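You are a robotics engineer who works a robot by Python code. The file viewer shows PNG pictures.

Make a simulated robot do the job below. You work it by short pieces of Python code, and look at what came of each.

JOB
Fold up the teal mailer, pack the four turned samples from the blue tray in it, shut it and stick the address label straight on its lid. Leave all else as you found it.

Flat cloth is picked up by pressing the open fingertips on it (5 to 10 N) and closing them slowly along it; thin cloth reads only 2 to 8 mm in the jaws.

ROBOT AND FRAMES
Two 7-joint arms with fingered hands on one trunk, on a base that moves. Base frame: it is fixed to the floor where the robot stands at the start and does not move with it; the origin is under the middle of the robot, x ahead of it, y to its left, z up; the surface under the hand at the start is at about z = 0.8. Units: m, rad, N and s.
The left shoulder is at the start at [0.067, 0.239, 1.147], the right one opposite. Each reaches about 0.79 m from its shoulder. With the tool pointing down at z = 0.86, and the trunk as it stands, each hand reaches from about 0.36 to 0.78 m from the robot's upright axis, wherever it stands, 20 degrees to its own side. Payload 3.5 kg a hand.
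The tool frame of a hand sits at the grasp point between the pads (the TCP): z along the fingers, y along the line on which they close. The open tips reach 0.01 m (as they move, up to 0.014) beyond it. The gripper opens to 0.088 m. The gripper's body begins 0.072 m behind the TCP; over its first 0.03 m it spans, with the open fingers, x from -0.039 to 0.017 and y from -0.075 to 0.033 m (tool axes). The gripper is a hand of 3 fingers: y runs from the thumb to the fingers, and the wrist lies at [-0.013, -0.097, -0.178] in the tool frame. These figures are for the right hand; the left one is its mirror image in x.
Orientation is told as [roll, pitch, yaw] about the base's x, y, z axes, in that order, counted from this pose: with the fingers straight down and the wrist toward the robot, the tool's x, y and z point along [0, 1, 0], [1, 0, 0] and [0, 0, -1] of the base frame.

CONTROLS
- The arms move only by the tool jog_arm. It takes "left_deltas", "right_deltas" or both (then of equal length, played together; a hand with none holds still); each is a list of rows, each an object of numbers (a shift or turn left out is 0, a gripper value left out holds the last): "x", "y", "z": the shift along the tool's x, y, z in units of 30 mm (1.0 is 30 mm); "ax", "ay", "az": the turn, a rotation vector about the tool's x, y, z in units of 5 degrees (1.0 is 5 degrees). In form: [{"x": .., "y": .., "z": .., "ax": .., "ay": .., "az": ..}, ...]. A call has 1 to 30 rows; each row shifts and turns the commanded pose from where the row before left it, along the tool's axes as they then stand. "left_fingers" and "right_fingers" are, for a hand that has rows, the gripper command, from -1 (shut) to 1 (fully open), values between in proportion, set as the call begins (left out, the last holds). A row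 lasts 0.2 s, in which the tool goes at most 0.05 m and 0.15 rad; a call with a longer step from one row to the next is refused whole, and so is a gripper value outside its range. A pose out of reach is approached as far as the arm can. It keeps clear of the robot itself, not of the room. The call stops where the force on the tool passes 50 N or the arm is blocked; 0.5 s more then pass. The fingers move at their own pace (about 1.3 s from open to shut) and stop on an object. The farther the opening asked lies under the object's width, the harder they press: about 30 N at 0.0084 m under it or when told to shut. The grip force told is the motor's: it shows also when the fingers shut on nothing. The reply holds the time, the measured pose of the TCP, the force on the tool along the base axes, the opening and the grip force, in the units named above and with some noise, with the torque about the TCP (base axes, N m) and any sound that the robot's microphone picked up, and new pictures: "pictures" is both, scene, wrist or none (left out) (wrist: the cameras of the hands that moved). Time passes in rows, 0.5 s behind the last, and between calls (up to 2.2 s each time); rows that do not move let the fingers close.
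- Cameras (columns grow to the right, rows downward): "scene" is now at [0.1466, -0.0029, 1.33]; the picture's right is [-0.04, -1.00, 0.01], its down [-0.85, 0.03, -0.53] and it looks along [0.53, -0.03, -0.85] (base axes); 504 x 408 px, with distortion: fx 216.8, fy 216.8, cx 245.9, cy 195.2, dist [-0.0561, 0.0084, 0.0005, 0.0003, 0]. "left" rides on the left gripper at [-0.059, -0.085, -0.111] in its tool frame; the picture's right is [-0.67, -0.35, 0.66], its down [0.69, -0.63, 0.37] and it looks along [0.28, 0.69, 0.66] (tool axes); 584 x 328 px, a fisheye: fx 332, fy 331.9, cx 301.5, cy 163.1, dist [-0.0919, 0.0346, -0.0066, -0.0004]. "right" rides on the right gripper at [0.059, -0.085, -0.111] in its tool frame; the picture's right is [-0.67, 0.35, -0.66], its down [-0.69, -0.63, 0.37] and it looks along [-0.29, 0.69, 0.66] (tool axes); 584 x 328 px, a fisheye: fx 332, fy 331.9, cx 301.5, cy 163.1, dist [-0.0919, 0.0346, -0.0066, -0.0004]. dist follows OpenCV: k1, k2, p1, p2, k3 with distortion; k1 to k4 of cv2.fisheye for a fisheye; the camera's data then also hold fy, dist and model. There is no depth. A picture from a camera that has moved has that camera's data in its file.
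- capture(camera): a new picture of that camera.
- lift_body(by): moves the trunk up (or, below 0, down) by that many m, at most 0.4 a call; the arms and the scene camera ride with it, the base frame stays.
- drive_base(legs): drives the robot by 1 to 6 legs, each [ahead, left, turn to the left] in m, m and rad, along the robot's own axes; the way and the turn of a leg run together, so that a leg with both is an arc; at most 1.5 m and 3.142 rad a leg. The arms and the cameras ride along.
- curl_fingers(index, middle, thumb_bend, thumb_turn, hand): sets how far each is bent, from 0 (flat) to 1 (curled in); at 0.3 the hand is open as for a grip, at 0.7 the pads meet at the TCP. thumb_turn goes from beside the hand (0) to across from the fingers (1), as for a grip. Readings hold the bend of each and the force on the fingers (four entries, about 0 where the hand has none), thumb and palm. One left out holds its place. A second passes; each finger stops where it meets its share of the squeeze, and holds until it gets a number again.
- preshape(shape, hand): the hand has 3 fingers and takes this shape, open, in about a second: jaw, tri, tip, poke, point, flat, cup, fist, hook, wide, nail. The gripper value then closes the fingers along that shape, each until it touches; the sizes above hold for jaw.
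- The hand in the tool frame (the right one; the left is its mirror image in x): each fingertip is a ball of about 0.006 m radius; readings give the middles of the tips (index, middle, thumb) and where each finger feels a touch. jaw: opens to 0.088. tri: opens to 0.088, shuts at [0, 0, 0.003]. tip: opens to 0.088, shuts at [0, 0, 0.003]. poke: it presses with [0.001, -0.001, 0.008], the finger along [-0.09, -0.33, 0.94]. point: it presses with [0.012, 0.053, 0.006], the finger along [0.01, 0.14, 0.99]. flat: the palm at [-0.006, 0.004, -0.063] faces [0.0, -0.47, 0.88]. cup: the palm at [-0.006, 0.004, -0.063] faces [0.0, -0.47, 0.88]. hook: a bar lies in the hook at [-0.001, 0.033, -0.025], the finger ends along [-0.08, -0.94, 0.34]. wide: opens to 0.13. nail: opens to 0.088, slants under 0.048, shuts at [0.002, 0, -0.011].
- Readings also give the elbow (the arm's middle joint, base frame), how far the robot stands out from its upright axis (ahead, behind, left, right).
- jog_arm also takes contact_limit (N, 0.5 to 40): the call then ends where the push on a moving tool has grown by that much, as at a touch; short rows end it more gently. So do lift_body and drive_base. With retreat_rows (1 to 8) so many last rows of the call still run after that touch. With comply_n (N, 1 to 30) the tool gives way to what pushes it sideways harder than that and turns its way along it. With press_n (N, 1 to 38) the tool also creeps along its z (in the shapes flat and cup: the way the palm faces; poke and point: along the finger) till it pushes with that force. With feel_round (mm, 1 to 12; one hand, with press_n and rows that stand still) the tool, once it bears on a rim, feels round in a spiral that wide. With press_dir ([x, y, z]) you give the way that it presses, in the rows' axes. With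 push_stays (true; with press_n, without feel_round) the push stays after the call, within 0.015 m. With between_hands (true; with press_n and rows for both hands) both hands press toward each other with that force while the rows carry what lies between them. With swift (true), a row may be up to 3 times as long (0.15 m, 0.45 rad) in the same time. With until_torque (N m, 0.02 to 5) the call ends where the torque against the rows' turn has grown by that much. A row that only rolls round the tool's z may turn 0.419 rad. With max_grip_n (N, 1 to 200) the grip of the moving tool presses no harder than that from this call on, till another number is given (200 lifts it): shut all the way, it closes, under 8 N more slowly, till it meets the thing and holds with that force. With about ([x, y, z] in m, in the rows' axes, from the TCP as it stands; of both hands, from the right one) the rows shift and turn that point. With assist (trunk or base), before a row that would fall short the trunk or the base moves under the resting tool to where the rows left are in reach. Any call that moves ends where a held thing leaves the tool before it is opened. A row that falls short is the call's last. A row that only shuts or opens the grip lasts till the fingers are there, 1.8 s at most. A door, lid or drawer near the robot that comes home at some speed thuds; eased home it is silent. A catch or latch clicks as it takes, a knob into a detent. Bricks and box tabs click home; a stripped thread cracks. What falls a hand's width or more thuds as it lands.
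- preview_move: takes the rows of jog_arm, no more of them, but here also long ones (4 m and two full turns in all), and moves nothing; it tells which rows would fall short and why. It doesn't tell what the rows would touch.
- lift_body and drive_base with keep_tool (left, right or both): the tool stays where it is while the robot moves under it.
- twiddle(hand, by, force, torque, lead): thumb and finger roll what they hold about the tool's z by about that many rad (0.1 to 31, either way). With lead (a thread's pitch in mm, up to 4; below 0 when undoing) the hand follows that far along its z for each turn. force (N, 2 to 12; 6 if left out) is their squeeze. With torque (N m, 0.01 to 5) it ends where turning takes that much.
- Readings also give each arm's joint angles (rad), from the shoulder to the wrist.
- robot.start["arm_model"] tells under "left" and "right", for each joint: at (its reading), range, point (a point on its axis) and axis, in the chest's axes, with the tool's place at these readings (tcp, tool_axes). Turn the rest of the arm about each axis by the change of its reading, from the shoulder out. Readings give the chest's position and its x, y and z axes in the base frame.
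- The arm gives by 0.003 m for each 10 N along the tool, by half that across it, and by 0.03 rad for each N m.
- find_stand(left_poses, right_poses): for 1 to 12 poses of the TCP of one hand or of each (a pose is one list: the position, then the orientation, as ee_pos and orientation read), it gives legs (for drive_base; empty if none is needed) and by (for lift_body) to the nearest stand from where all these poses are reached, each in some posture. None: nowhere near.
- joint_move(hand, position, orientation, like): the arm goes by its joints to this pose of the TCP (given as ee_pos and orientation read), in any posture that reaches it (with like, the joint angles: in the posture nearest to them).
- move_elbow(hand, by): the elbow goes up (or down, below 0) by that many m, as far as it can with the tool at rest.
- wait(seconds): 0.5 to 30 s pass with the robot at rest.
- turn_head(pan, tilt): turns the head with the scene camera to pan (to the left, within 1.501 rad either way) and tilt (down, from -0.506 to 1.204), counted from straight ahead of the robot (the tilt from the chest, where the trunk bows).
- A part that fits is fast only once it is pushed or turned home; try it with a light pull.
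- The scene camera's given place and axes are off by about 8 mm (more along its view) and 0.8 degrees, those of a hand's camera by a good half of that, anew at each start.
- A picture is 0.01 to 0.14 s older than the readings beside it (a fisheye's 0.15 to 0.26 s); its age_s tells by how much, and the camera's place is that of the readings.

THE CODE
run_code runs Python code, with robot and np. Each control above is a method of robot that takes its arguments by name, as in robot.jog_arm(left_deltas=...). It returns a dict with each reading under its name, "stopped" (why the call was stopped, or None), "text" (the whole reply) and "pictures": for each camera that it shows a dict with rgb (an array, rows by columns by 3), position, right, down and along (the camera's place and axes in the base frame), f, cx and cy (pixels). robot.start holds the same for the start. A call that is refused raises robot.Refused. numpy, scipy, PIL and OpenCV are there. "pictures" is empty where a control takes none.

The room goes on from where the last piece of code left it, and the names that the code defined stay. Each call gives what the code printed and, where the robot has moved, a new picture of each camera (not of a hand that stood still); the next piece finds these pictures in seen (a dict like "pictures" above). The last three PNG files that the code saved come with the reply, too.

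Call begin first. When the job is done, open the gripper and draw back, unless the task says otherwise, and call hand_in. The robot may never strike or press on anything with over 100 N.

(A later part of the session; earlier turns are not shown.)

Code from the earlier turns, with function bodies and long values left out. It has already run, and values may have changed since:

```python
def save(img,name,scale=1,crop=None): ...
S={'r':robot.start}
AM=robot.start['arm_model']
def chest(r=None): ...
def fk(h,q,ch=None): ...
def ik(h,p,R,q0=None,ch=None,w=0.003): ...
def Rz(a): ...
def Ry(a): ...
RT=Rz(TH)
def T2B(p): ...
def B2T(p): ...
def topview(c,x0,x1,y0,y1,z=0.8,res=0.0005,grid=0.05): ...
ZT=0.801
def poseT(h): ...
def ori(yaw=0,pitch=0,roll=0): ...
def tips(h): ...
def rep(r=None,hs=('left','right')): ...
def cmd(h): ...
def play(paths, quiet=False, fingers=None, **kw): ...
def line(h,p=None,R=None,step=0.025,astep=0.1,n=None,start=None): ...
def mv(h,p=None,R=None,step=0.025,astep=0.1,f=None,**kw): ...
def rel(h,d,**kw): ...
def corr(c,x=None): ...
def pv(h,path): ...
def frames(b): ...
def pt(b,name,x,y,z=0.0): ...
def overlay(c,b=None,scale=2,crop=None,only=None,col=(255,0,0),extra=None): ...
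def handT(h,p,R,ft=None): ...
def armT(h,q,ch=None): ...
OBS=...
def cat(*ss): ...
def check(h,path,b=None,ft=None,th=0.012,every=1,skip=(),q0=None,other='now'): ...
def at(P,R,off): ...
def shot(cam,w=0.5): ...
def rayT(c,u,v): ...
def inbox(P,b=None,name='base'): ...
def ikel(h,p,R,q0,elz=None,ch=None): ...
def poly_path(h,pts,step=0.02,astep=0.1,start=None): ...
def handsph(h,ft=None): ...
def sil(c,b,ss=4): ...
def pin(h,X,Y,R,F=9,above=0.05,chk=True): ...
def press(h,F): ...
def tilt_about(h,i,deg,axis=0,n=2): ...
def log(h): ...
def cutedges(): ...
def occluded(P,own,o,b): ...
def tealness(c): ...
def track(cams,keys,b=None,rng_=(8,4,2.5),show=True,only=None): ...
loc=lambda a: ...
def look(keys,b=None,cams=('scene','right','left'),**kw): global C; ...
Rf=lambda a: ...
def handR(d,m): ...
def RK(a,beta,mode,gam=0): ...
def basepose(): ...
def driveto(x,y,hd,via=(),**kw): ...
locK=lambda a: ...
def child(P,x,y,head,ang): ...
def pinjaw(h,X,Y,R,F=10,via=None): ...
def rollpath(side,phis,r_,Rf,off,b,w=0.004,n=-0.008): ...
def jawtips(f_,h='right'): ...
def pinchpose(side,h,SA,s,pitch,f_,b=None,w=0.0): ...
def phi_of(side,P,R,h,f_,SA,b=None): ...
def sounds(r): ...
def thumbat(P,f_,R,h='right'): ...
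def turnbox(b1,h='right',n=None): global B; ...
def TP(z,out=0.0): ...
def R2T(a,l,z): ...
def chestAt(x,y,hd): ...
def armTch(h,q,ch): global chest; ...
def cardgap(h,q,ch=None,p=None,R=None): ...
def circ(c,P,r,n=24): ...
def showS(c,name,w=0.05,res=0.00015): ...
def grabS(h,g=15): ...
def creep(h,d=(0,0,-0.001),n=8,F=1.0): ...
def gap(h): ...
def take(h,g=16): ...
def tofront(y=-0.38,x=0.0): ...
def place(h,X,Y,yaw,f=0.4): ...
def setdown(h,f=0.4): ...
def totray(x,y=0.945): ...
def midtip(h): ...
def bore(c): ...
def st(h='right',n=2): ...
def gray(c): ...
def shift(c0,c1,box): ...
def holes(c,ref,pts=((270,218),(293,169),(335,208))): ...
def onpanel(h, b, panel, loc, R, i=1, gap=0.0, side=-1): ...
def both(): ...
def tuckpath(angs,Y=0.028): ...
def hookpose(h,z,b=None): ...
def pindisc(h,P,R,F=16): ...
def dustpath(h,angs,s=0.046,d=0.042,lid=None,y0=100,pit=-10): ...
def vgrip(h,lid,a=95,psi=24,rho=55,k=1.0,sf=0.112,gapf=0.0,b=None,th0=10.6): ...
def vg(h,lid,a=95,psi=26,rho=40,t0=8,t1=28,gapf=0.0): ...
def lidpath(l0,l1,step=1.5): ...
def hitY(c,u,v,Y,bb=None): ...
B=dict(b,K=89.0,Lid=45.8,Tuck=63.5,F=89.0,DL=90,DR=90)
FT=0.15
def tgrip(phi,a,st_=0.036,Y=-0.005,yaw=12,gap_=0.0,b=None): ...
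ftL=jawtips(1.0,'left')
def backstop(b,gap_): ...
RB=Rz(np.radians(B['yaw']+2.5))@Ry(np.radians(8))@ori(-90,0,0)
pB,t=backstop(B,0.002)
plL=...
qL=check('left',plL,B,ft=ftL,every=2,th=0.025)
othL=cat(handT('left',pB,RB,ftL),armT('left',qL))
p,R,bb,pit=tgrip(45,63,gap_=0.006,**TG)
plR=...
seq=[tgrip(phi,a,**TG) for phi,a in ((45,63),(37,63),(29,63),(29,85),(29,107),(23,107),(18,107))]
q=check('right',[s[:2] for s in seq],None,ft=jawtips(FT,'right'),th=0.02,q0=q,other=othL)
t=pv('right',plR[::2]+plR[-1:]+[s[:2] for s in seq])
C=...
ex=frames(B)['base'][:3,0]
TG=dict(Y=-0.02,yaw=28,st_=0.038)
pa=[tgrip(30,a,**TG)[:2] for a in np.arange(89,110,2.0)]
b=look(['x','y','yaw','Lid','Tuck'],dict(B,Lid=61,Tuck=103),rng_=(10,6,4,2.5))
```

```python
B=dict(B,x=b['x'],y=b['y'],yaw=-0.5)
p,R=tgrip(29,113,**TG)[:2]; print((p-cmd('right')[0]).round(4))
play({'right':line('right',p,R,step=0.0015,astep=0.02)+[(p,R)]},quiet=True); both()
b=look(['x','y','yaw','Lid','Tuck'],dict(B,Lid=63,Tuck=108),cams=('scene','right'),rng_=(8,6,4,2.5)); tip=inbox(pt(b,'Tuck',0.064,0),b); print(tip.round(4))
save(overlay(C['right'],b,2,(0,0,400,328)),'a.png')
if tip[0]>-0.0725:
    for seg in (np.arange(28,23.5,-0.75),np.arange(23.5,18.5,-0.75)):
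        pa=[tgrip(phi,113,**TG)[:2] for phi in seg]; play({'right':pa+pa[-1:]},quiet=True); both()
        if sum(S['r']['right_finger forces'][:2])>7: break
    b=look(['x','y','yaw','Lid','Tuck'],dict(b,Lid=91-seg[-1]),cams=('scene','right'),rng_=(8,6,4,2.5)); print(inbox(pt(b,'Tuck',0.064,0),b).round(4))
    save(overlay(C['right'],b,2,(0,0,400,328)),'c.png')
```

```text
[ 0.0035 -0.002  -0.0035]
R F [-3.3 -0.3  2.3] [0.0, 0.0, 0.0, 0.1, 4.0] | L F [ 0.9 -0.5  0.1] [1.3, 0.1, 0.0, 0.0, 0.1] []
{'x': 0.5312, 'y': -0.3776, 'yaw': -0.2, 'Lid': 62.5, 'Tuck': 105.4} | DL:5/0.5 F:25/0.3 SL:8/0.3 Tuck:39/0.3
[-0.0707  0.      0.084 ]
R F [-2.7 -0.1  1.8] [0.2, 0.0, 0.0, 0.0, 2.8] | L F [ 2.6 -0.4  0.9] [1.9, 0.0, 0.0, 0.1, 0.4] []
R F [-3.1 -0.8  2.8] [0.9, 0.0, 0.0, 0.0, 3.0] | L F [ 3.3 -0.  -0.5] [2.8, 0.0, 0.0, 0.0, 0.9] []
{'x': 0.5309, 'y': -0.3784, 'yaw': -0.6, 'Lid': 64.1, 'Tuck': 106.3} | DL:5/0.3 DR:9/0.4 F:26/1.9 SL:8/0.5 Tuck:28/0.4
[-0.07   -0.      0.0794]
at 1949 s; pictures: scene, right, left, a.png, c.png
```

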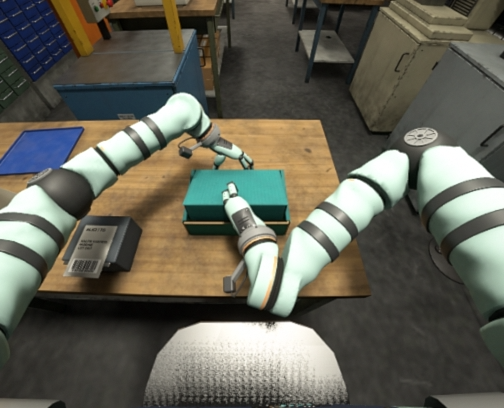

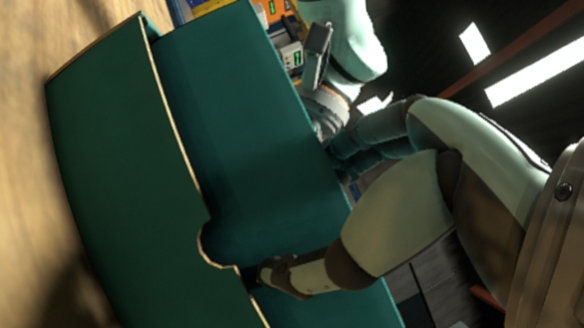

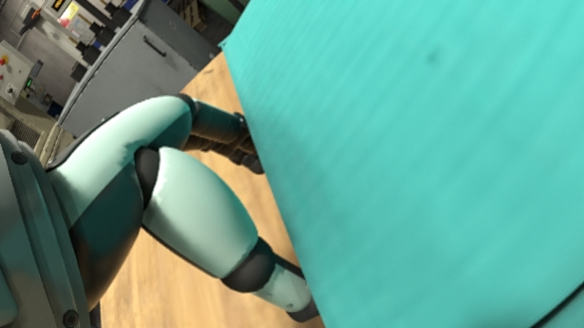

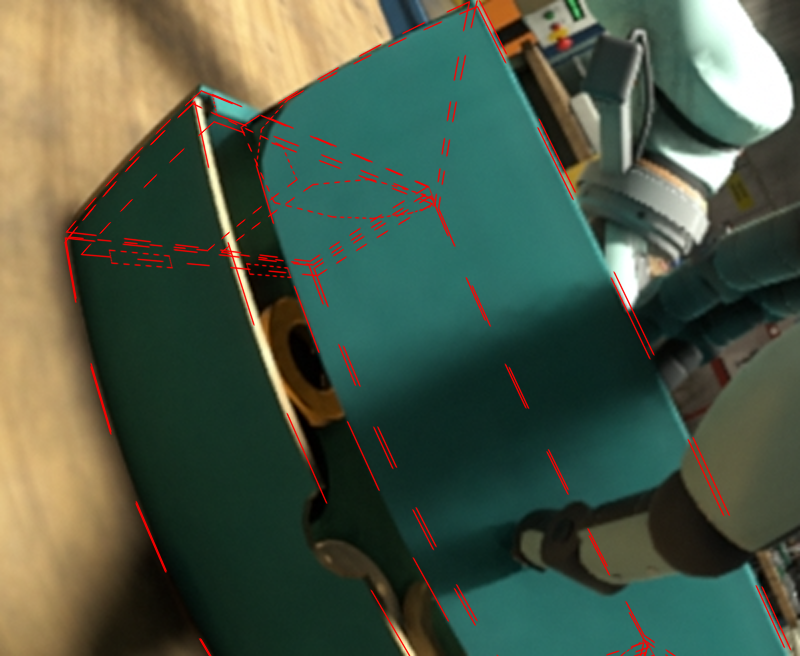

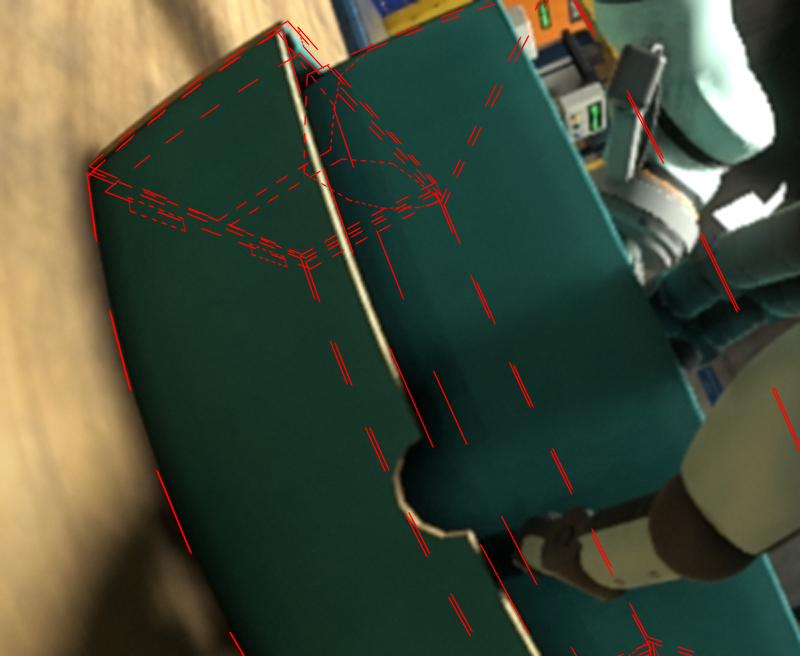

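```python
ftR=np.array(S['r']['right_fingertips']); p,R=cmd('right'); P0=p+R@ftR[0]
Rp=lambda pit: Rz(np.radians(B['yaw']))@Ry(np.radians(pit))@ori(28,0,0)
pa=[at(P0,Rp(pit),ftR[0]) for pit in np.linspace(-41,-18,9)]
print(inbox(P0,dict(B,Lid=72),'Lid').round(4))
play({'right':line('right',*pa[0],n=1)+pa+pa[-1:]},quiet=True); both()
loc=inbox(P0,dict(B,Lid=72),'Lid')
def fpose(phi,pit=-15,s=0.128): 
    bb=dict(B,Lid=91-phi); return at(pt(bb,'Lid',s,loc[1],-0.0085),Rp(pit),ftR[0])
for seg in (np.arange(18,9.5,-1.0),np.arange(9,2.5,-1.0)):
    pa=[fpose(phi,np.interp(phi,[0,18],[-8,-18]),np.interp(phi,[9,18],[0.130,loc[0]])) for phi in seg]; r=play({'right':pa+pa[-1:]},quiet=True); both()
    if sum(S['r']['right_finger forces'][:2])>12: break
C={k:shot(k) for k in ('right','left','scene')}; b=dict(B,Lid=91-seg[-1],Tuck=90)
save(overlay(C['right'],b,2,(0,0,400,328)),'c.png'); save(overlay(C['left'],b,1.5),'a.png')
```

```text
[ 0.1209  0.0138 -0.0073]
R F [0.  0.1 2.1] [2.2, 0.1, 0.0, 0.1, 0.0] | L F [ 1.7 -0.6  0.2] [0.9, 0.1, 0.1, 0.0, 0.0] []
R F [ 0.8 -0.   2.2] [2.0, 0.0, 0.0, 0.0, 0.0] | L F [-0.3 -0.2 -0.4] [0.1, 0.0, 0.2, 0.0, 0.1] []
R F [ 0.1 -0.8  2.1] [1.8, 0.0, 0.1, 0.0, 0.0] | L F [0.7 0.6 0.4] [0.0, 0.1, 0.1, 0.0, 0.1] []
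at 1960 s; pictures: scene, right, left, c.png, a.png
```

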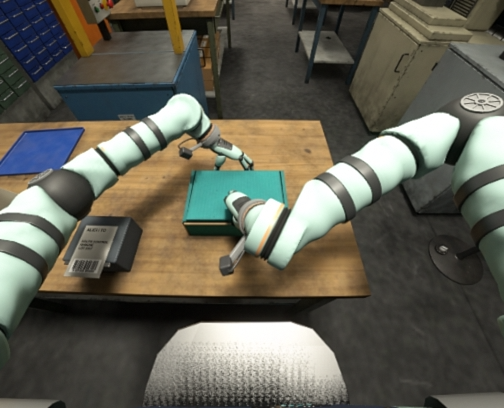

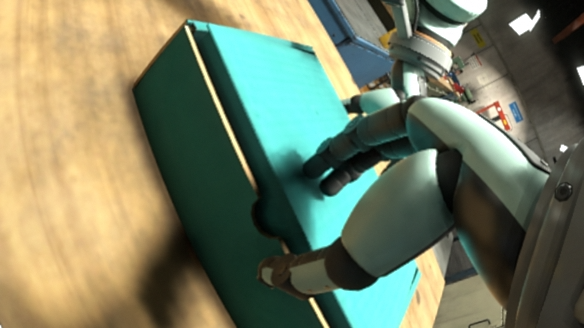

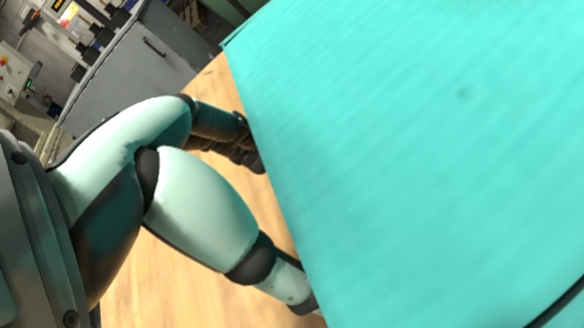

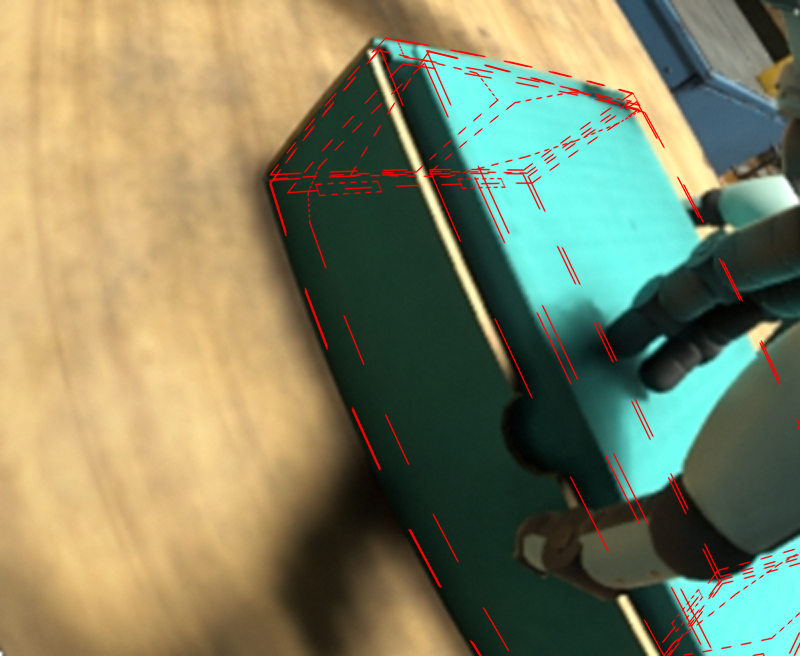

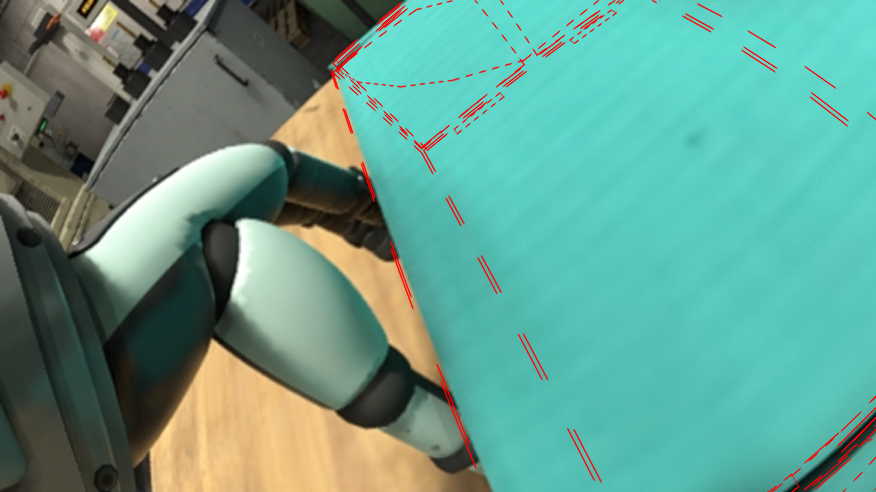

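```python
for phi in (2,1,0,-0.7,-1.4,-2.1):
    p_=fpose(phi,-8,0.130); r=play({'right':[p_,p_]},quiet=True); print(phi,(tips('right')[0][2]-ZT).round(4),end=' '); both()
    if sum(S['r']['right_finger forces'][:2])>8: break
c=shot('right'); save(c['rgb'],'a.png',3,(110,0,420,328))
rel('right',(0,0,0.012),step=0.002,quiet=True); both()
c=shot('right'); save(c['rgb'],'b.png',3,(110,0,420,328))
```

```text
2 0.0884 R F [-0.4  0.4  1.4] [1.6, 0.1, 0.0, 0.0, 0.1] | L F [ 1.6  0.7 -0.5] [0.1, 0.0, 0.1, 0.1, 0.1] []
1 0.086 R F [-1.1 -0.6  1.5] [1.5, 0.1, 0.0, 0.0, 0.0] | L F [ 0.5 -0.  -0.3] [0.0, 0.0, 0.0, 0.1, 0.1] []
0 0.0842 R F [0.2 0.2 0.7] [0.4, 0.9, 0.0, 0.1, 0.0] | L F [ 0.5  0.4 -0.3] [0.0, 0.1, 0.0, 0.0, 0.0] []
-0.7 0.0834 R F [-0.9  0.7  2.1] [1.8, 0.0, 0.0, 0.1, 0.0] | L F [ 0.  -0.2 -0.3] [0.1, 0.0, 0.1, 0.1, 0.1] []
-1.4 0.0805 R F [0.2 0.5 1.4] [1.8, 0.0, 0.1, 0.0, 0.0] | L F [ 0.4 -0.1  0. ] [0.0, 0.0, 0.1, 0.0, 0.0] []
-2.1 0.0787 R F [-0.5  0.6  1.5] [0.1, 1.0, 0.1, 0.1, 0.0] | L F [-0.2  0.1  0.7] [0.0, 0.1, 0.1, 0.0, 0.0] []
R F [-0.5 -0.4 -0.3] [0.0, 0.1, 0.0, 0.0, 0.0] | L F [-1.1 -0.6 -0.2] [0.0, 0.0, 0.0, 0.1, 0.0] []
at 1969 s; pictures: scene, a.png, b.png
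```

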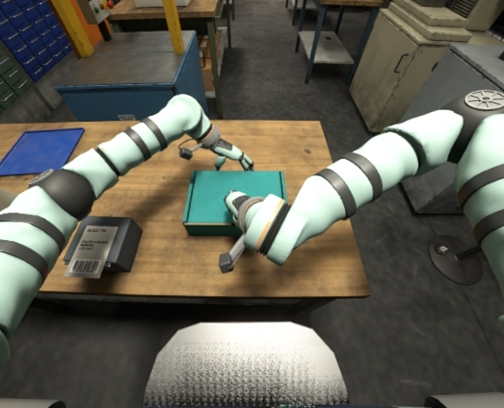

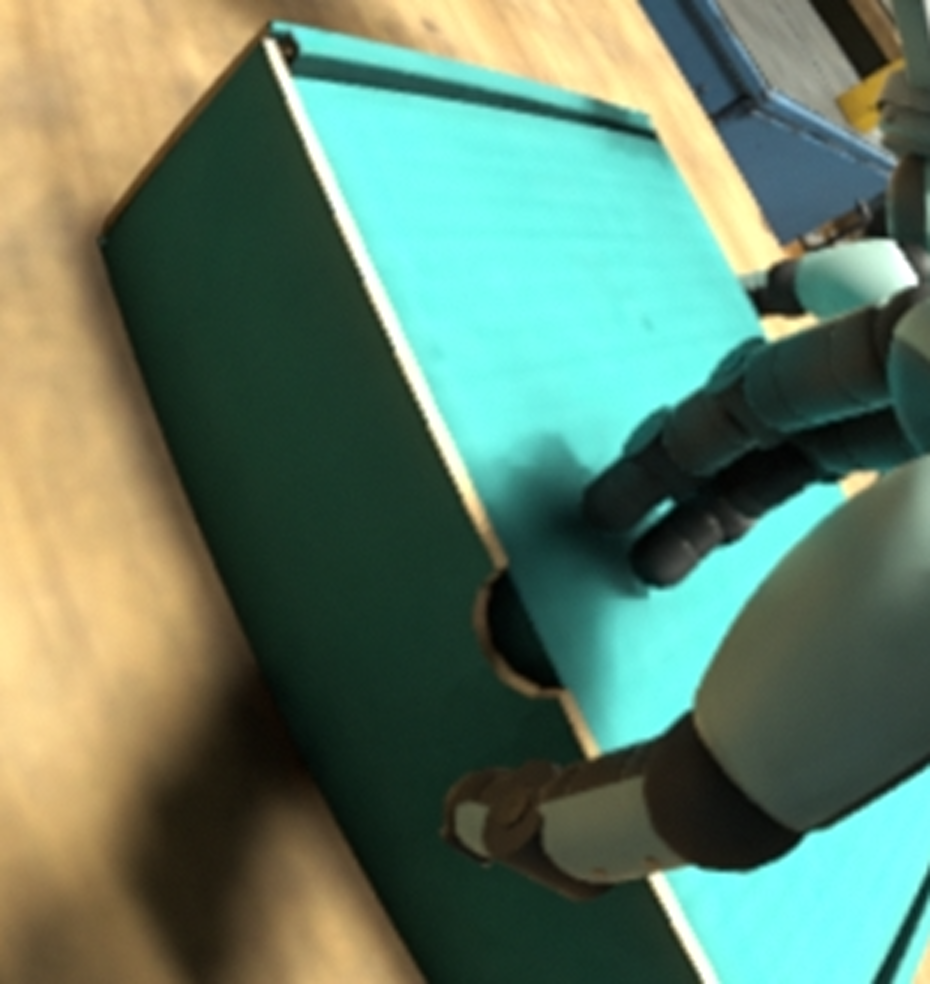

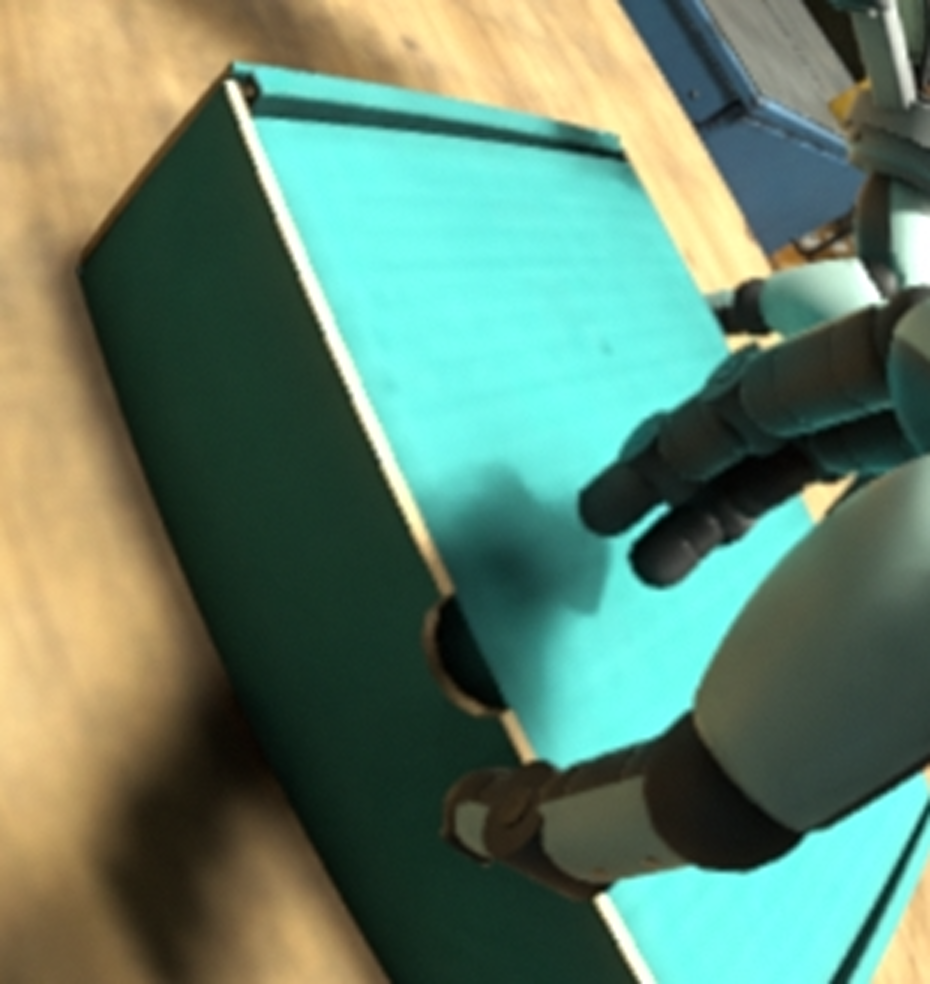

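```python
B=dict(B,K=89,Lid=92.5,Tuck=90,DL=90,DR=90)
print(B)
print(poseT('left'),poseT('right'))
import inspect
```

```text
{'x': 0.5323637046785309, 'y': -0.3772292119482346, 'z': 0.8024, 'yaw': -0.5, 'pitch': 0, 'roll': 0, 'F': 89.0, 'K': 89, 'FL': 90, 'FR': 90, 'KL': 90, 'KR': 90, 'SL': 90, 'SR': 90, 'TL': 90, 'TR': 90, 'IL': 90, 'IR': 90, 'Lid': 92.5, 'DL': 90, 'DR': 90, 'Tuck': 90}
(array([ 0.6212, -0.3614,  0.8417]), array([[ 0.9893,  0.0328, -0.1425],
       [ 0.0327, -0.9995, -0.0027],
       [-0.1425, -0.002 , -0.9898]])) (array([ 0.4571, -0.3816,  0.8916]), array([[-0.4498,  0.8821,  0.1399],
       [ 0.8906,  0.4548, -0.0043],
       [-0.0674,  0.1227, -0.9902]]))
at 1969 s; pictures: none, as the robot has not moved
```

```python
r=rel('right',[-0.004,0,0.06]); 
r=rel('left',[0.015,0,0.0],step=0.008)
r=rel('left',[0,0,0.12])
rep()
print(gap('left'),gap('right'))
```

```text
t=1972.3 stop=None
 right: p=[ 0.452  -0.3827  0.9525] ypr=[27.4 -7.2 -4. ] F=[-0.1 -0.3 -0.4] ff=[0.0, 0.0, 0.0, 0.0, 0.1, 0.0] open=0.05 g=0.0
t=1973.2 stop=None
 left: p=[ 0.6352 -0.3607  0.8402] ypr=[-88.1   0.   -8.2] F=[ 0.2  0.6 -0.5] ff=[0.0, 0.0, 0.1, 0.0, 0.0, 0.0] open=0.0814 g=0.0
t=1974.7 stop=None
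 left: p=[ 0.6365 -0.3601  0.9628] ypr=[-88.1   0.1  -8.1] F=[ 1.4 -0.1 -0.2] ff=[0.0, 0.0, 0.0, 0.0, 0.1, 0.0] open=0.0814 g=0.1
t=1974.7 stop=None
 left: p=[ 0.6365 -0.3601  0.9628] ypr=[-88.1   0.1  -8.1] F=[ 1.4 -0.1 -0.2] ff=[0.0, 0.0, 0.0, 0.0, 0.1, 0.0] open=0.0814 g=0.1
 right: p=[ 0.4518 -0.3818  0.9517] ypr=[27.3 -7.1 -3.9] F=[-0.6 -0.8 -0.4] ff=[0.0, 0.1, 0.1, 0.0, 0.1, 0.0] open=0.05 g=0.0
{'Lid': (80, 'index2')} {'F': (68, 'thumb2'), 'Lid': (71, 'index2'), 'Tuck': (74, 'thumb2')}
at 1975 s; pictures: scene, right, left
```

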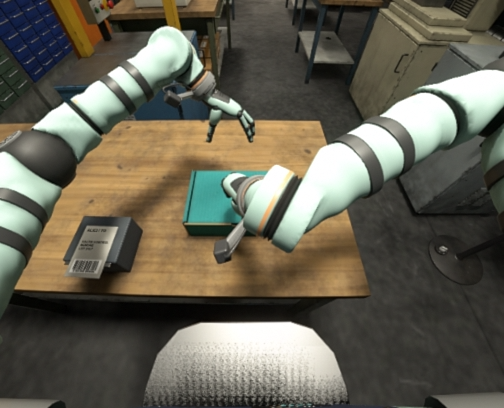

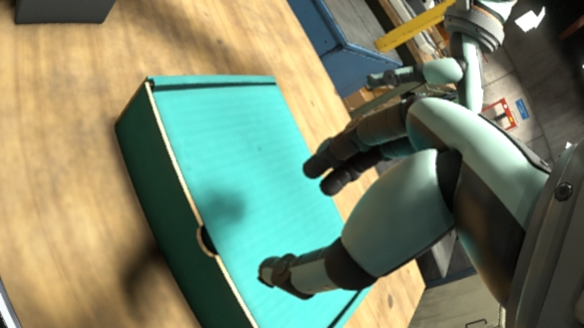

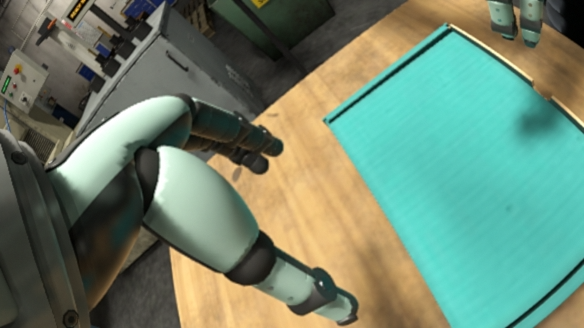

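```python
print(S['r'].keys())
print(OBS)
print(np.round(S['r']['left']['joints'],2) if 'left' in S['r'] else None)
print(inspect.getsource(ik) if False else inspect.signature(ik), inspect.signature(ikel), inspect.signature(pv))
pr=line('right',[0.44,-0.56,0.98],ori(45,-5,0))
pl=line('left',[0.47,-0.02,1.0],ori(-60,0,0))
print(pv('right',pr)); print(pv('left',pl))
```

```text
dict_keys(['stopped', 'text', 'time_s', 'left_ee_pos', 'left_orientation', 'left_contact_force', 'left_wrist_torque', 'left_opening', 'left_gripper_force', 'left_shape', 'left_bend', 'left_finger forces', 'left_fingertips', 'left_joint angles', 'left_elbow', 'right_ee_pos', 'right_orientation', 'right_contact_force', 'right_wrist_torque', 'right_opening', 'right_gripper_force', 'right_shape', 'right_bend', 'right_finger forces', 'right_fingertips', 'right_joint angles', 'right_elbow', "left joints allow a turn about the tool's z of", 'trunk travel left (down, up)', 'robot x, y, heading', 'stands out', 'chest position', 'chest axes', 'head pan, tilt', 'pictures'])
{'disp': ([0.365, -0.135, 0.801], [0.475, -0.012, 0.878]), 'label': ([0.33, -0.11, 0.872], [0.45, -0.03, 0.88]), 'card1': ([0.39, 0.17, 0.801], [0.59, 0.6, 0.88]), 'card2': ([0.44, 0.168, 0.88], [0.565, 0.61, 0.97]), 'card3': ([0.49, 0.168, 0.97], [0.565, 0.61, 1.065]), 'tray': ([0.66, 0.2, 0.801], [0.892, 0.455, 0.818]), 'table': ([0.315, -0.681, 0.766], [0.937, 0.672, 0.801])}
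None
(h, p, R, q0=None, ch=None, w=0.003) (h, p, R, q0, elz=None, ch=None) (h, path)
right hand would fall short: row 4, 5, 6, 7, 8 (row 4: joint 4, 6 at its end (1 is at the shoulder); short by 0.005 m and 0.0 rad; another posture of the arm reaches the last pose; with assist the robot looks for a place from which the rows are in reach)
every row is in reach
at 1977 s; pictures: scene
```

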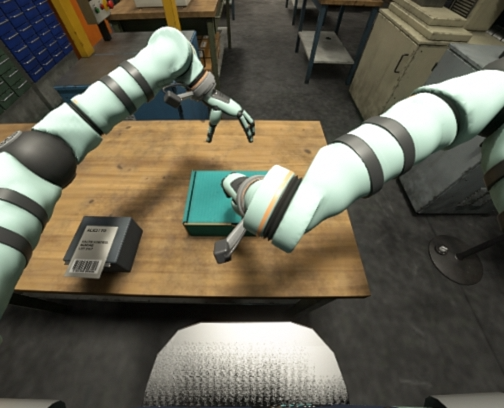

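```python
r=S['r']
for h in ('left','right'): print(h,np.round(r[h+'_joint angles'],2), B2T(np.array(r[h+'_elbow'])))
pr=line('right',[0.52,-0.60,0.97],ori(55,-5,0))
print(pv('right',pr))
pl=line('left',[0.50,-0.05,1.0],ori(-75,0,0))
print(pv('left',pl))
print(check('left',pl,B,th=0.06))
print(check('right',pr,B,th=0.04))
```

```text
left [ 1.46  0.59 -0.89  1.12  2.32 -1.67 -0.24] [ 0.4407 -0.091   1.0922]
right [ 1.82  0.71 -1.51  2.37  1.31 -1.72  2.23] [ 0.4412 -0.6978  1.1916]
every row is in reach
every row is in reach
left ikerr 0.0 q [ 0.71  1.66 -0.45  1.81  2.65 -1.45 -0.57] {}
[ 0.7115  1.662  -0.4451  1.8136  2.6468 -1.4545 -0.5711]
right ikerr 0.0001 q [ 1.54  1.6  -1.43  2.18  1.92 -0.7   0.1 ] {}
[ 1.5402  1.6019 -1.4296  2.1848  1.9237 -0.6955  0.0967]
at 1979 s; pictures: scene
```

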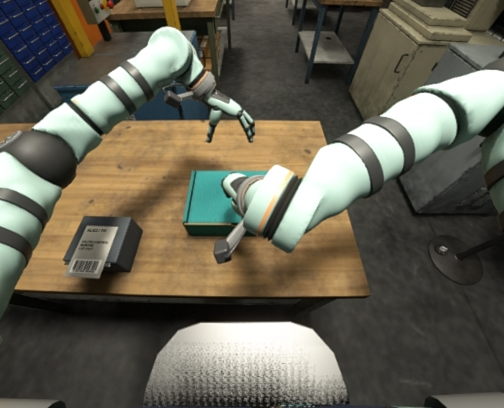

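```python
r=play({'right':pr},fingers={'right':0.5}); r=play({'left':pl})
for h in ('left','right'): print(h,np.round(r[h+'_joint angles'],2), B2T(np.array(r[h+'_elbow'])))
```

```text
t=1984.0 stop=None
 right: p=[ 0.5186 -0.601   0.9698] ypr=[54.6 -4.8  0.1] F=[ 0.2 -0.6 -0.2] ff=[0.0, 0.0, 0.0, 0.0, 0.1, 0.0] open=0.0643 g=0.0
t=1987.2 stop=None
 left: p=[ 0.5009 -0.0497  1.0003] ypr=[-74.7  -0.2   0.2] F=[-0.6  0.2 -1. ] ff=[0.0, 0.0, 0.0, 0.1, 0.0, 0.1] open=0.0814 g=0.0
left [ 0.71  1.68 -0.45  1.83  2.66 -1.44 -0.58] [0.2089 0.1319 1.1634]
right [ 1.6   1.62 -1.49  2.2   1.93 -0.68  0.1 ] [ 0.2698 -0.9029  1.2056]
at 1987 s; pictures: scene, right, left
```

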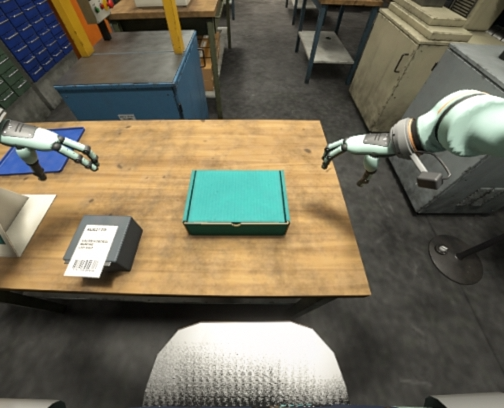

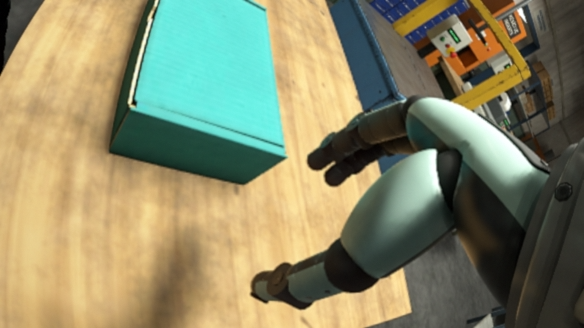

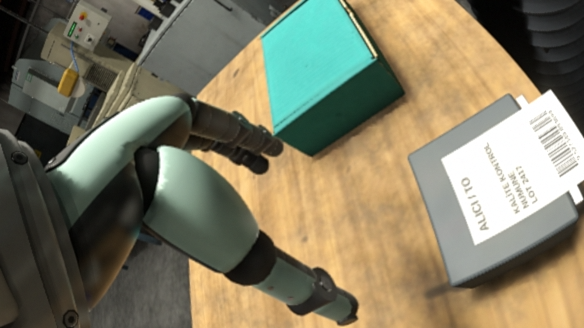

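```python
pl=line('left',[0.45,-0.04,0.96],ori(-88,0,0))
print(pv('left',pl)); print(check('left',pl,B,th=0.06))
```

```text
every row is in reach
left ikerr 0.0 q [ 0.49  1.77 -0.41  1.89  2.77 -1.42 -0.93] {}
[ 0.4923  1.7715 -0.4148  1.8941  2.77   -1.4174 -0.9271]
at 1989 s; pictures: scene
```

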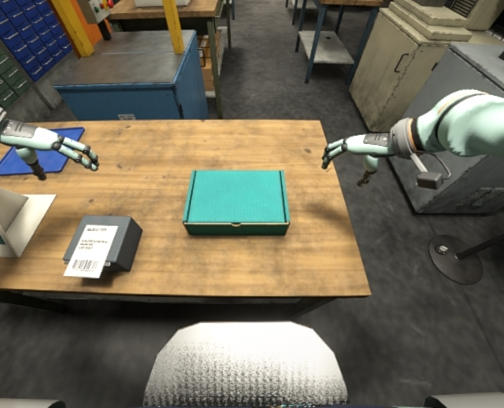

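```python
r=play({'left':pl})
cl=shot('left'); cs=shot('scene')
save(cl['rgb'],'a.png',2)
save(topview(corr(cl),0.30,0.50,-0.17,0.03,z=0.877,res=0.00025,grid=0.02),'b.png')
print(B2T(np.array(cl['position'])))
```

```text
t=1992.3 stop=None
 left: p=[ 0.4494 -0.0421  0.9612] ypr=[-87.8  -0.1   0.1] F=[-1.1  0.3 -1.2] ff=[0.0, 0.0, 0.0, 0.0, 0.1, 0.0] open=0.0814 g=0.0
[0.3878 0.0408 1.0725]
at 1994 s; pictures: scene, left, a.png, b.png
```

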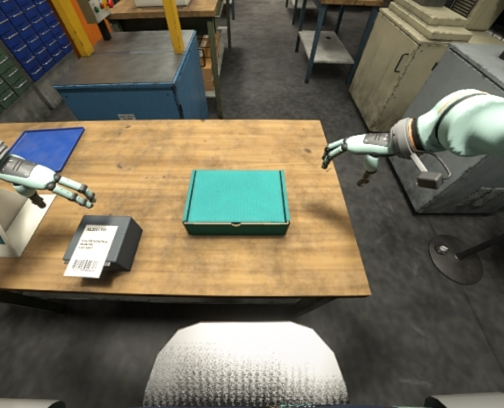

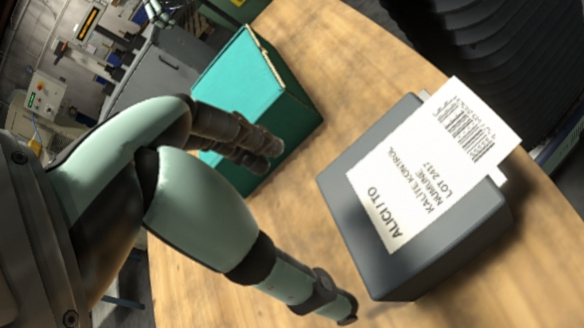

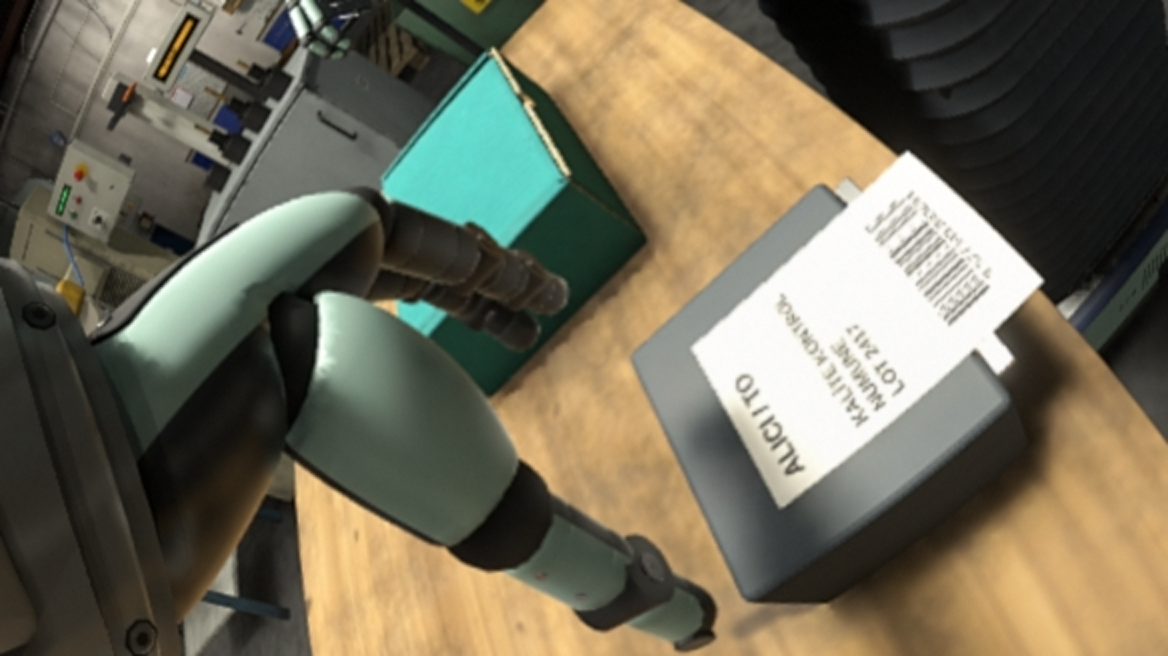

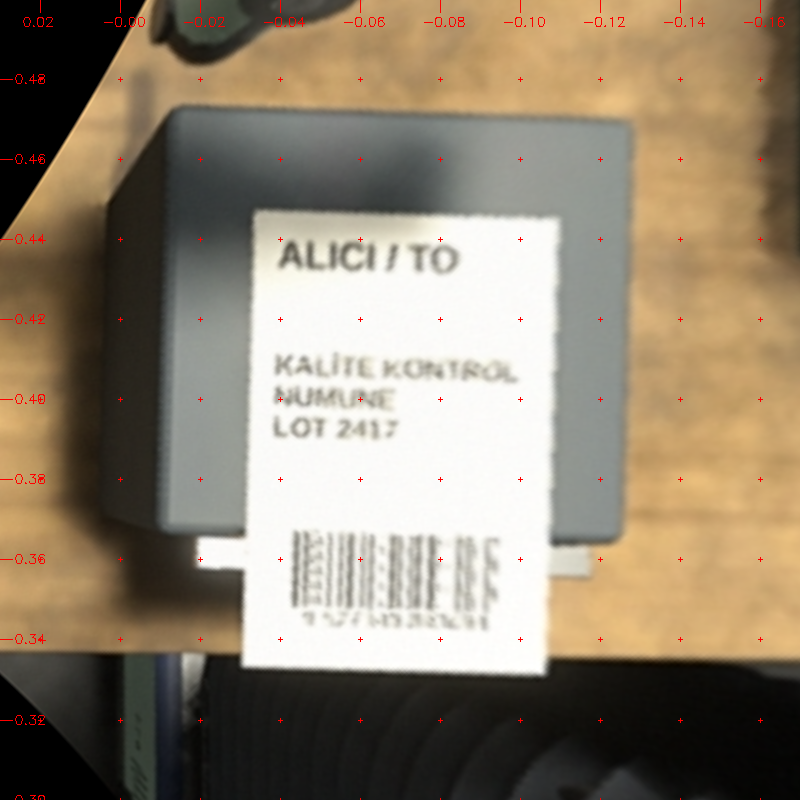

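```python
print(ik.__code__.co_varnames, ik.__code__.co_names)
am=robot.start['arm_model']
for h in ('left','right'):
    print(h,[np.round(j['range'],2).tolist() for j in am[h]['joints']] if 'joints' in am[h] else am[h])
print(basepose(), B2T(np.array(S['r']['chest position'])), S['r']['trunk travel left (down, up)'])
print(ik('right',*poseT('right')))
print(np.round(ori(0,-90,0),2))
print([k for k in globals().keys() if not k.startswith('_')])
```

```text
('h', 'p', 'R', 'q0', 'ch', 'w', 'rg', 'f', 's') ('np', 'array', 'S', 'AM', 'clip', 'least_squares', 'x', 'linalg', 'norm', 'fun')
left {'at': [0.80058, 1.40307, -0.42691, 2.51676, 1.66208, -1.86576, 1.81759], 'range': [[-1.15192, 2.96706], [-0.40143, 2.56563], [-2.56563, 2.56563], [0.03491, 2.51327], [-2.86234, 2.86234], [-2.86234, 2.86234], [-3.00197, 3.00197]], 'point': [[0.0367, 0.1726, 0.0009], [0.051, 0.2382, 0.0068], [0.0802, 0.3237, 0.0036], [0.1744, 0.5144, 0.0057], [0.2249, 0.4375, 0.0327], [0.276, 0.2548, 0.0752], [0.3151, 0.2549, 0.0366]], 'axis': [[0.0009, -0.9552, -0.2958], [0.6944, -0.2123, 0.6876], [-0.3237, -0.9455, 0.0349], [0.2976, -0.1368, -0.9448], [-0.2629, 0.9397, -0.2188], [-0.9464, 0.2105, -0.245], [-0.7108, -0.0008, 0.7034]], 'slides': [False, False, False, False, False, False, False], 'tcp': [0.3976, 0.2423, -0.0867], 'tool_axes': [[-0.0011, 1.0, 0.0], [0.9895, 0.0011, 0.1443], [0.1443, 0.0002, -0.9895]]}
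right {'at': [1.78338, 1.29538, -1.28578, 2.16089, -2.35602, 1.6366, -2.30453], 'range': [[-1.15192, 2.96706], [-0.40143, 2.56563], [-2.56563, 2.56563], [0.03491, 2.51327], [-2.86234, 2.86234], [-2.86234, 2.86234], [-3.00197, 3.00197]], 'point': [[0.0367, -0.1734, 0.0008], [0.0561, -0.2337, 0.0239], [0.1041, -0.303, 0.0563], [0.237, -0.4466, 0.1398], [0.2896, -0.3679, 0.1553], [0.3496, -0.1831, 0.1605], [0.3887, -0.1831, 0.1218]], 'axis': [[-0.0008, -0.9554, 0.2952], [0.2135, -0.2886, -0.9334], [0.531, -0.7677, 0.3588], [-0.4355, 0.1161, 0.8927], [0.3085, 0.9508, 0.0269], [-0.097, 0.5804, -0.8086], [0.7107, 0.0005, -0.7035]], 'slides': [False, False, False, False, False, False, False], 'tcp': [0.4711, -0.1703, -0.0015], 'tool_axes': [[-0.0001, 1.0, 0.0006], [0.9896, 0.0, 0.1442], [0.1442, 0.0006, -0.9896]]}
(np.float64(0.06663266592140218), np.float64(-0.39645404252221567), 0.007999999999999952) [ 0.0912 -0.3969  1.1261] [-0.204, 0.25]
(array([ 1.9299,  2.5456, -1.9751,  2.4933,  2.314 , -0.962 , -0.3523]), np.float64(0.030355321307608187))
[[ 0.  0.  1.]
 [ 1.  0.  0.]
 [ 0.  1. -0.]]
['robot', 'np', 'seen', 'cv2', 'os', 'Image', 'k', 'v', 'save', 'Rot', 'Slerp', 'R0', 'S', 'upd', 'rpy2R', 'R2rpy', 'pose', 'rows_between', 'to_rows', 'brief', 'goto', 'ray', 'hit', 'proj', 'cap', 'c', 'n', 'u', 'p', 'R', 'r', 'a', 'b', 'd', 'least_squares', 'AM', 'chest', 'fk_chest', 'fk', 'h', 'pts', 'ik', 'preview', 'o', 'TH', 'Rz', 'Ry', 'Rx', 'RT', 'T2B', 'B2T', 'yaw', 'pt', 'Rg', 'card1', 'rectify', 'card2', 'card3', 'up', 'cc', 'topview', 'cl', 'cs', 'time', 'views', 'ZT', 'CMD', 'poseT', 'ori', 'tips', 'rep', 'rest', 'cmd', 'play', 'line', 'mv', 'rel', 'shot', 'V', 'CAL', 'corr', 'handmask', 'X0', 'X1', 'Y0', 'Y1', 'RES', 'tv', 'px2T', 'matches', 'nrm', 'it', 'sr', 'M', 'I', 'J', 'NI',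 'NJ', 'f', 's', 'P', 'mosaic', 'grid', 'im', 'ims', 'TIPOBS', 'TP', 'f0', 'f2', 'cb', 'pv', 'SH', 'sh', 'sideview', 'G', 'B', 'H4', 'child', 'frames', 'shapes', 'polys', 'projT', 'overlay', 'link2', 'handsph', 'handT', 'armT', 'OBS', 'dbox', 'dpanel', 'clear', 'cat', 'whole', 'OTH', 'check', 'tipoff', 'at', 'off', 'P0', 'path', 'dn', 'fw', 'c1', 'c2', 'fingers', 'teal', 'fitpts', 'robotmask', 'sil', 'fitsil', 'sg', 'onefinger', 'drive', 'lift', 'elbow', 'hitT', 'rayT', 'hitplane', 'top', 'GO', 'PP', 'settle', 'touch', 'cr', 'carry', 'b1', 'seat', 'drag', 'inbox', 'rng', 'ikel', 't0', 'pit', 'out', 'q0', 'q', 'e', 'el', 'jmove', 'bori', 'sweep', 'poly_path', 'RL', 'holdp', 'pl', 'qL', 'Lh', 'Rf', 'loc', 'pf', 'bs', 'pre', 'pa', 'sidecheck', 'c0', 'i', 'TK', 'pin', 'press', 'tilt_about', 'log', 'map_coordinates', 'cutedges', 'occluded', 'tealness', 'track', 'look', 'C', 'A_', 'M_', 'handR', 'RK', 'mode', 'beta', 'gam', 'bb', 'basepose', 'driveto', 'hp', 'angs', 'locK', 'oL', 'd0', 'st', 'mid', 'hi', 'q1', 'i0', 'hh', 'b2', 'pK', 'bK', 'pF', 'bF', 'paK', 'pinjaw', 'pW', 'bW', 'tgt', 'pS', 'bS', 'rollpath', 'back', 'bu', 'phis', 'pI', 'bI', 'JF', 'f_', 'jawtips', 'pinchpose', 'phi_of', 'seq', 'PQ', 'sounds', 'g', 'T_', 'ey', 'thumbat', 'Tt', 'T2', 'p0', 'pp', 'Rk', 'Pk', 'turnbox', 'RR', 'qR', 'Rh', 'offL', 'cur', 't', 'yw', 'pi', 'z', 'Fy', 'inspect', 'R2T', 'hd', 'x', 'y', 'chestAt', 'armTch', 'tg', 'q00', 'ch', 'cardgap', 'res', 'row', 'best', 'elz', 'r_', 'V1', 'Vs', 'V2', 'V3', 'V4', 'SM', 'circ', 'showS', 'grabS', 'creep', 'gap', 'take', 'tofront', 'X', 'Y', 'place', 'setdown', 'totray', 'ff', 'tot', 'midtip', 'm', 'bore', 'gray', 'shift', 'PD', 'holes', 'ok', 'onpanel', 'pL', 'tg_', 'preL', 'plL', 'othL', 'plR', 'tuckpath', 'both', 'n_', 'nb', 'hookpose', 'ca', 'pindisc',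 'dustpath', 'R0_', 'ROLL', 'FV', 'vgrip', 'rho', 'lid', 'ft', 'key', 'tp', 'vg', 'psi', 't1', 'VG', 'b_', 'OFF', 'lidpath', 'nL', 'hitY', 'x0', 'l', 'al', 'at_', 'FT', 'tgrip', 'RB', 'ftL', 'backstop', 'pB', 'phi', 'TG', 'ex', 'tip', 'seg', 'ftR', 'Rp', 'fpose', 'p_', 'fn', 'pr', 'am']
at 1994 s; pictures: none, as the robot has not moved
```

```python
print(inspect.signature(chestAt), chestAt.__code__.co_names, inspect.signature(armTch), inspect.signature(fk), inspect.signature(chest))
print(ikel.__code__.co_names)
p,R=poseT('right')
print(ik('right',T2B(p),RT@R), np.round(S['r']['right_joint angles'],3))
print(chest())
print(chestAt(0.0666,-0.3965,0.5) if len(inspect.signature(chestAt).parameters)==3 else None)
```

```text
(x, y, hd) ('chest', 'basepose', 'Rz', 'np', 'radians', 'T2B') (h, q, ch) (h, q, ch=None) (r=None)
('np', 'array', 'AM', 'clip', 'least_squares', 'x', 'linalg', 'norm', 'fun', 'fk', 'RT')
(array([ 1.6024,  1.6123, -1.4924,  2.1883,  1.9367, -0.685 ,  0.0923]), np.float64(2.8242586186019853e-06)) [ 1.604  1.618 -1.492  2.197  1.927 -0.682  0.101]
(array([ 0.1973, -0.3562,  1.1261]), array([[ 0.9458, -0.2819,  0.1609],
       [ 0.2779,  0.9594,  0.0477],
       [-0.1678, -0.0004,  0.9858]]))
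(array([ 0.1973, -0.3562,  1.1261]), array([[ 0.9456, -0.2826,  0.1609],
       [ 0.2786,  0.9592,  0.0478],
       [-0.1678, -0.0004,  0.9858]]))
at 1994 s; pictures: none, as the robot has not moved
```

```python
RG={h:np.array(AM[h]['range']) for h in ('left','right')}
def sols(h,p,R,ch,n=14,seed=0):
    rs=np.random.RandomState(seed); out=[]
    qc=np.array(S['r'][h+'_joint angles'])
    for i in range(n):
        q0=qc if i==0 else RG[h][:,0]+(RG[h][:,1]-RG[h][:,0])*rs.uniform(0.2,0.8,7)
        q,e=ik(h,T2B(np.array(p)),RT@R,q0=q0,ch=ch)
        if e<0.002:
            mg=np.minimum(q-RG[h][:,0],RG[h][:,1]-q).min()
            out.append((mg,q,i))
    return out
print(fk('right',np.array(S['r']['right_joint angles'])))
RA=lambda th,yw=0: ori(yw,-90+th,0)
RBb=lambda th,yw=0: ori(yw,-90+th,0)@Rz(np.pi)
for nm,Rf_ in (('A',RA),('B',RBb)):
  for bx in (-0.25,-0.15):
    for by in (-0.2,-0.05):
      ch=chestAt(bx,by,0)
      for lab,p,R in (('pick',[0.342,-0.069,0.877],Rf_(0)),('place',[0.486,-0.396,0.90],Rf_(18))):
        o=sols('right',p,R,ch,n=8)
        print(nm,bx,by,lab,len(o), [(round(m,2),np.round(q,1).tolist()) for m,q,i in sorted(o,key=lambda t:-t[0])[:1]], [np.round(q,1).tolist() for m,q,i in o if i==0])
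```

```text
(array([ 0.6639, -0.4341,  0.972 ]), array([[-0.943 ,  0.3313,  0.0312],
       [ 0.3327,  0.9396,  0.081 ],
       [-0.0025,  0.0867, -0.9963]]), array([[ 0.281 , -0.5123,  1.1208],
       [ 0.3203, -0.5647,  1.1369],
       [ 0.3694, -0.6371,  1.1594],
       [ 0.5081, -0.7908,  1.2082],
       [ 0.568 , -0.7184,  1.1891],
       [ 0.6383, -0.5438,  1.1408],
       [ 0.6506, -0.5091,  1.0999]]))
A -0.25 -0.2 pick 0 [] []
A -0.25 -0.2 place 7 [(np.float64(1.03), [1.0, 0.6, -1.1, 1.1, 1.6, 1.1, -1.1])] [[1.0, 0.6, -1.1, 1.1, 1.6, 1.1, -1.1]]
A -0.25 -0.05 pick 7 [(np.float64(0.41), [0.7, 0.1, -0.8, 1.1, -1.6, -1.4, 2.6])] [[1.1, 0.3, -1.7, 1.1, -0.4, -2.1, 2.9]]
A -0.25 -0.05 place 7 [(np.float64(0.97), [1.0, 0.9, -1.2, 1.0, 1.5, 1.0, -0.7])] [[1.0, 0.9, -1.2, 1.0, 1.5, 1.0, -0.7]]
A -0.15 -0.2 pick 7 [(np.float64(0.23), [0.8, -0.2, -1.3, 0.9, -1.1, -1.9, 2.5])] [[1.1, -0.2, -1.7, 0.9, -0.3, -2.3, 2.8]]
A -0.15 -0.2 place 7 [(np.float64(0.9), [0.7, 0.7, -0.9, 1.6, 1.6, 1.2, -1.4])] [[0.7, 0.7, -0.9, 1.6, 1.6, 1.2, -1.4]]
A -0.15 -0.05 pick 7 [(np.float64(0.6), [0.4, 0.2, -1.0, 1.5, -1.6, -1.4, 2.4])] [[0.9, 0.4, -1.6, 1.5, -0.6, -2.2, 2.7]]
A -0.15 -0.05 place 7 [(np.float64(1.0), [0.4, 0.6, -0.2, 1.5, 1.1, 0.4, -0.7])] [[0.7, 1.1, -1.1, 1.5, 1.6, 1.2, -1.0]]
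B -0.25 -0.2 pick 8 [(np.float64(0.34), [1.9, -0.1, -2.0, 1.1, 1.2, -1.3, -0.8])] [[1.9, -0.1, -2.0, 1.1, 1.2, -1.3, -0.8]]
B -0.25 -0.2 place 8 [(np.float64(0.98), [1.3, 0.7, -0.9, 1.1, 1.2, -1.3, -2.0])] [[1.7, 0.8, -1.7, 1.2, 1.5, -0.9, -1.9]]
B -0.25 -0.05 pick 7 [(np.float64(0.82), [1.1, 0.4, -1.1, 1.7, 0.7, -1.7, -1.2])] [[1.8, 0.4, -2.0, 1.7, 1.0, -1.4, -0.6]]
B -0.25 -0.05 place 8 [(np.float64(0.65), [1.5, 1.0, -1.6, 1.1, 1.6, -0.8, -2.4])] [[1.5, 1.0, -1.6, 1.1, 1.6, -0.8, -2.4]]
B -0.15 -0.2 pick 7 [(np.float64(0.33), [2.0, -0.1, -1.9, 1.5, 1.3, -1.6, -0.4])] [[2.0, -0.1, -1.9, 1.5, 1.3, -1.6, -0.4]]
B -0.15 -0.2 place 7 [(np.float64(0.8), [1.1, 0.9, -0.9, 1.7, 1.2, -1.6, -1.7])] [[1.8, 1.0, -1.9, 1.7, 1.3, -1.0, -1.4]]
B -0.15 -0.05 pick 7 [(np.float64(0.52), [0.7, 0.2, -0.9, 2.0, 2.1, 2.0, 0.3])] [[1.8, 0.4, -2.0, 2.0, 1.1, -1.8, -0.2]]
B -0.15 -0.05 place 8 [(np.float64(0.85), [0.9, 1.1, -0.7, 1.7, 1.3, -1.3, -2.1])] [[1.6, 1.3, -1.8, 1.7, 1.3, -0.8, -1.9]]
at 1994 s; pictures: none, as the robot has not moved
```

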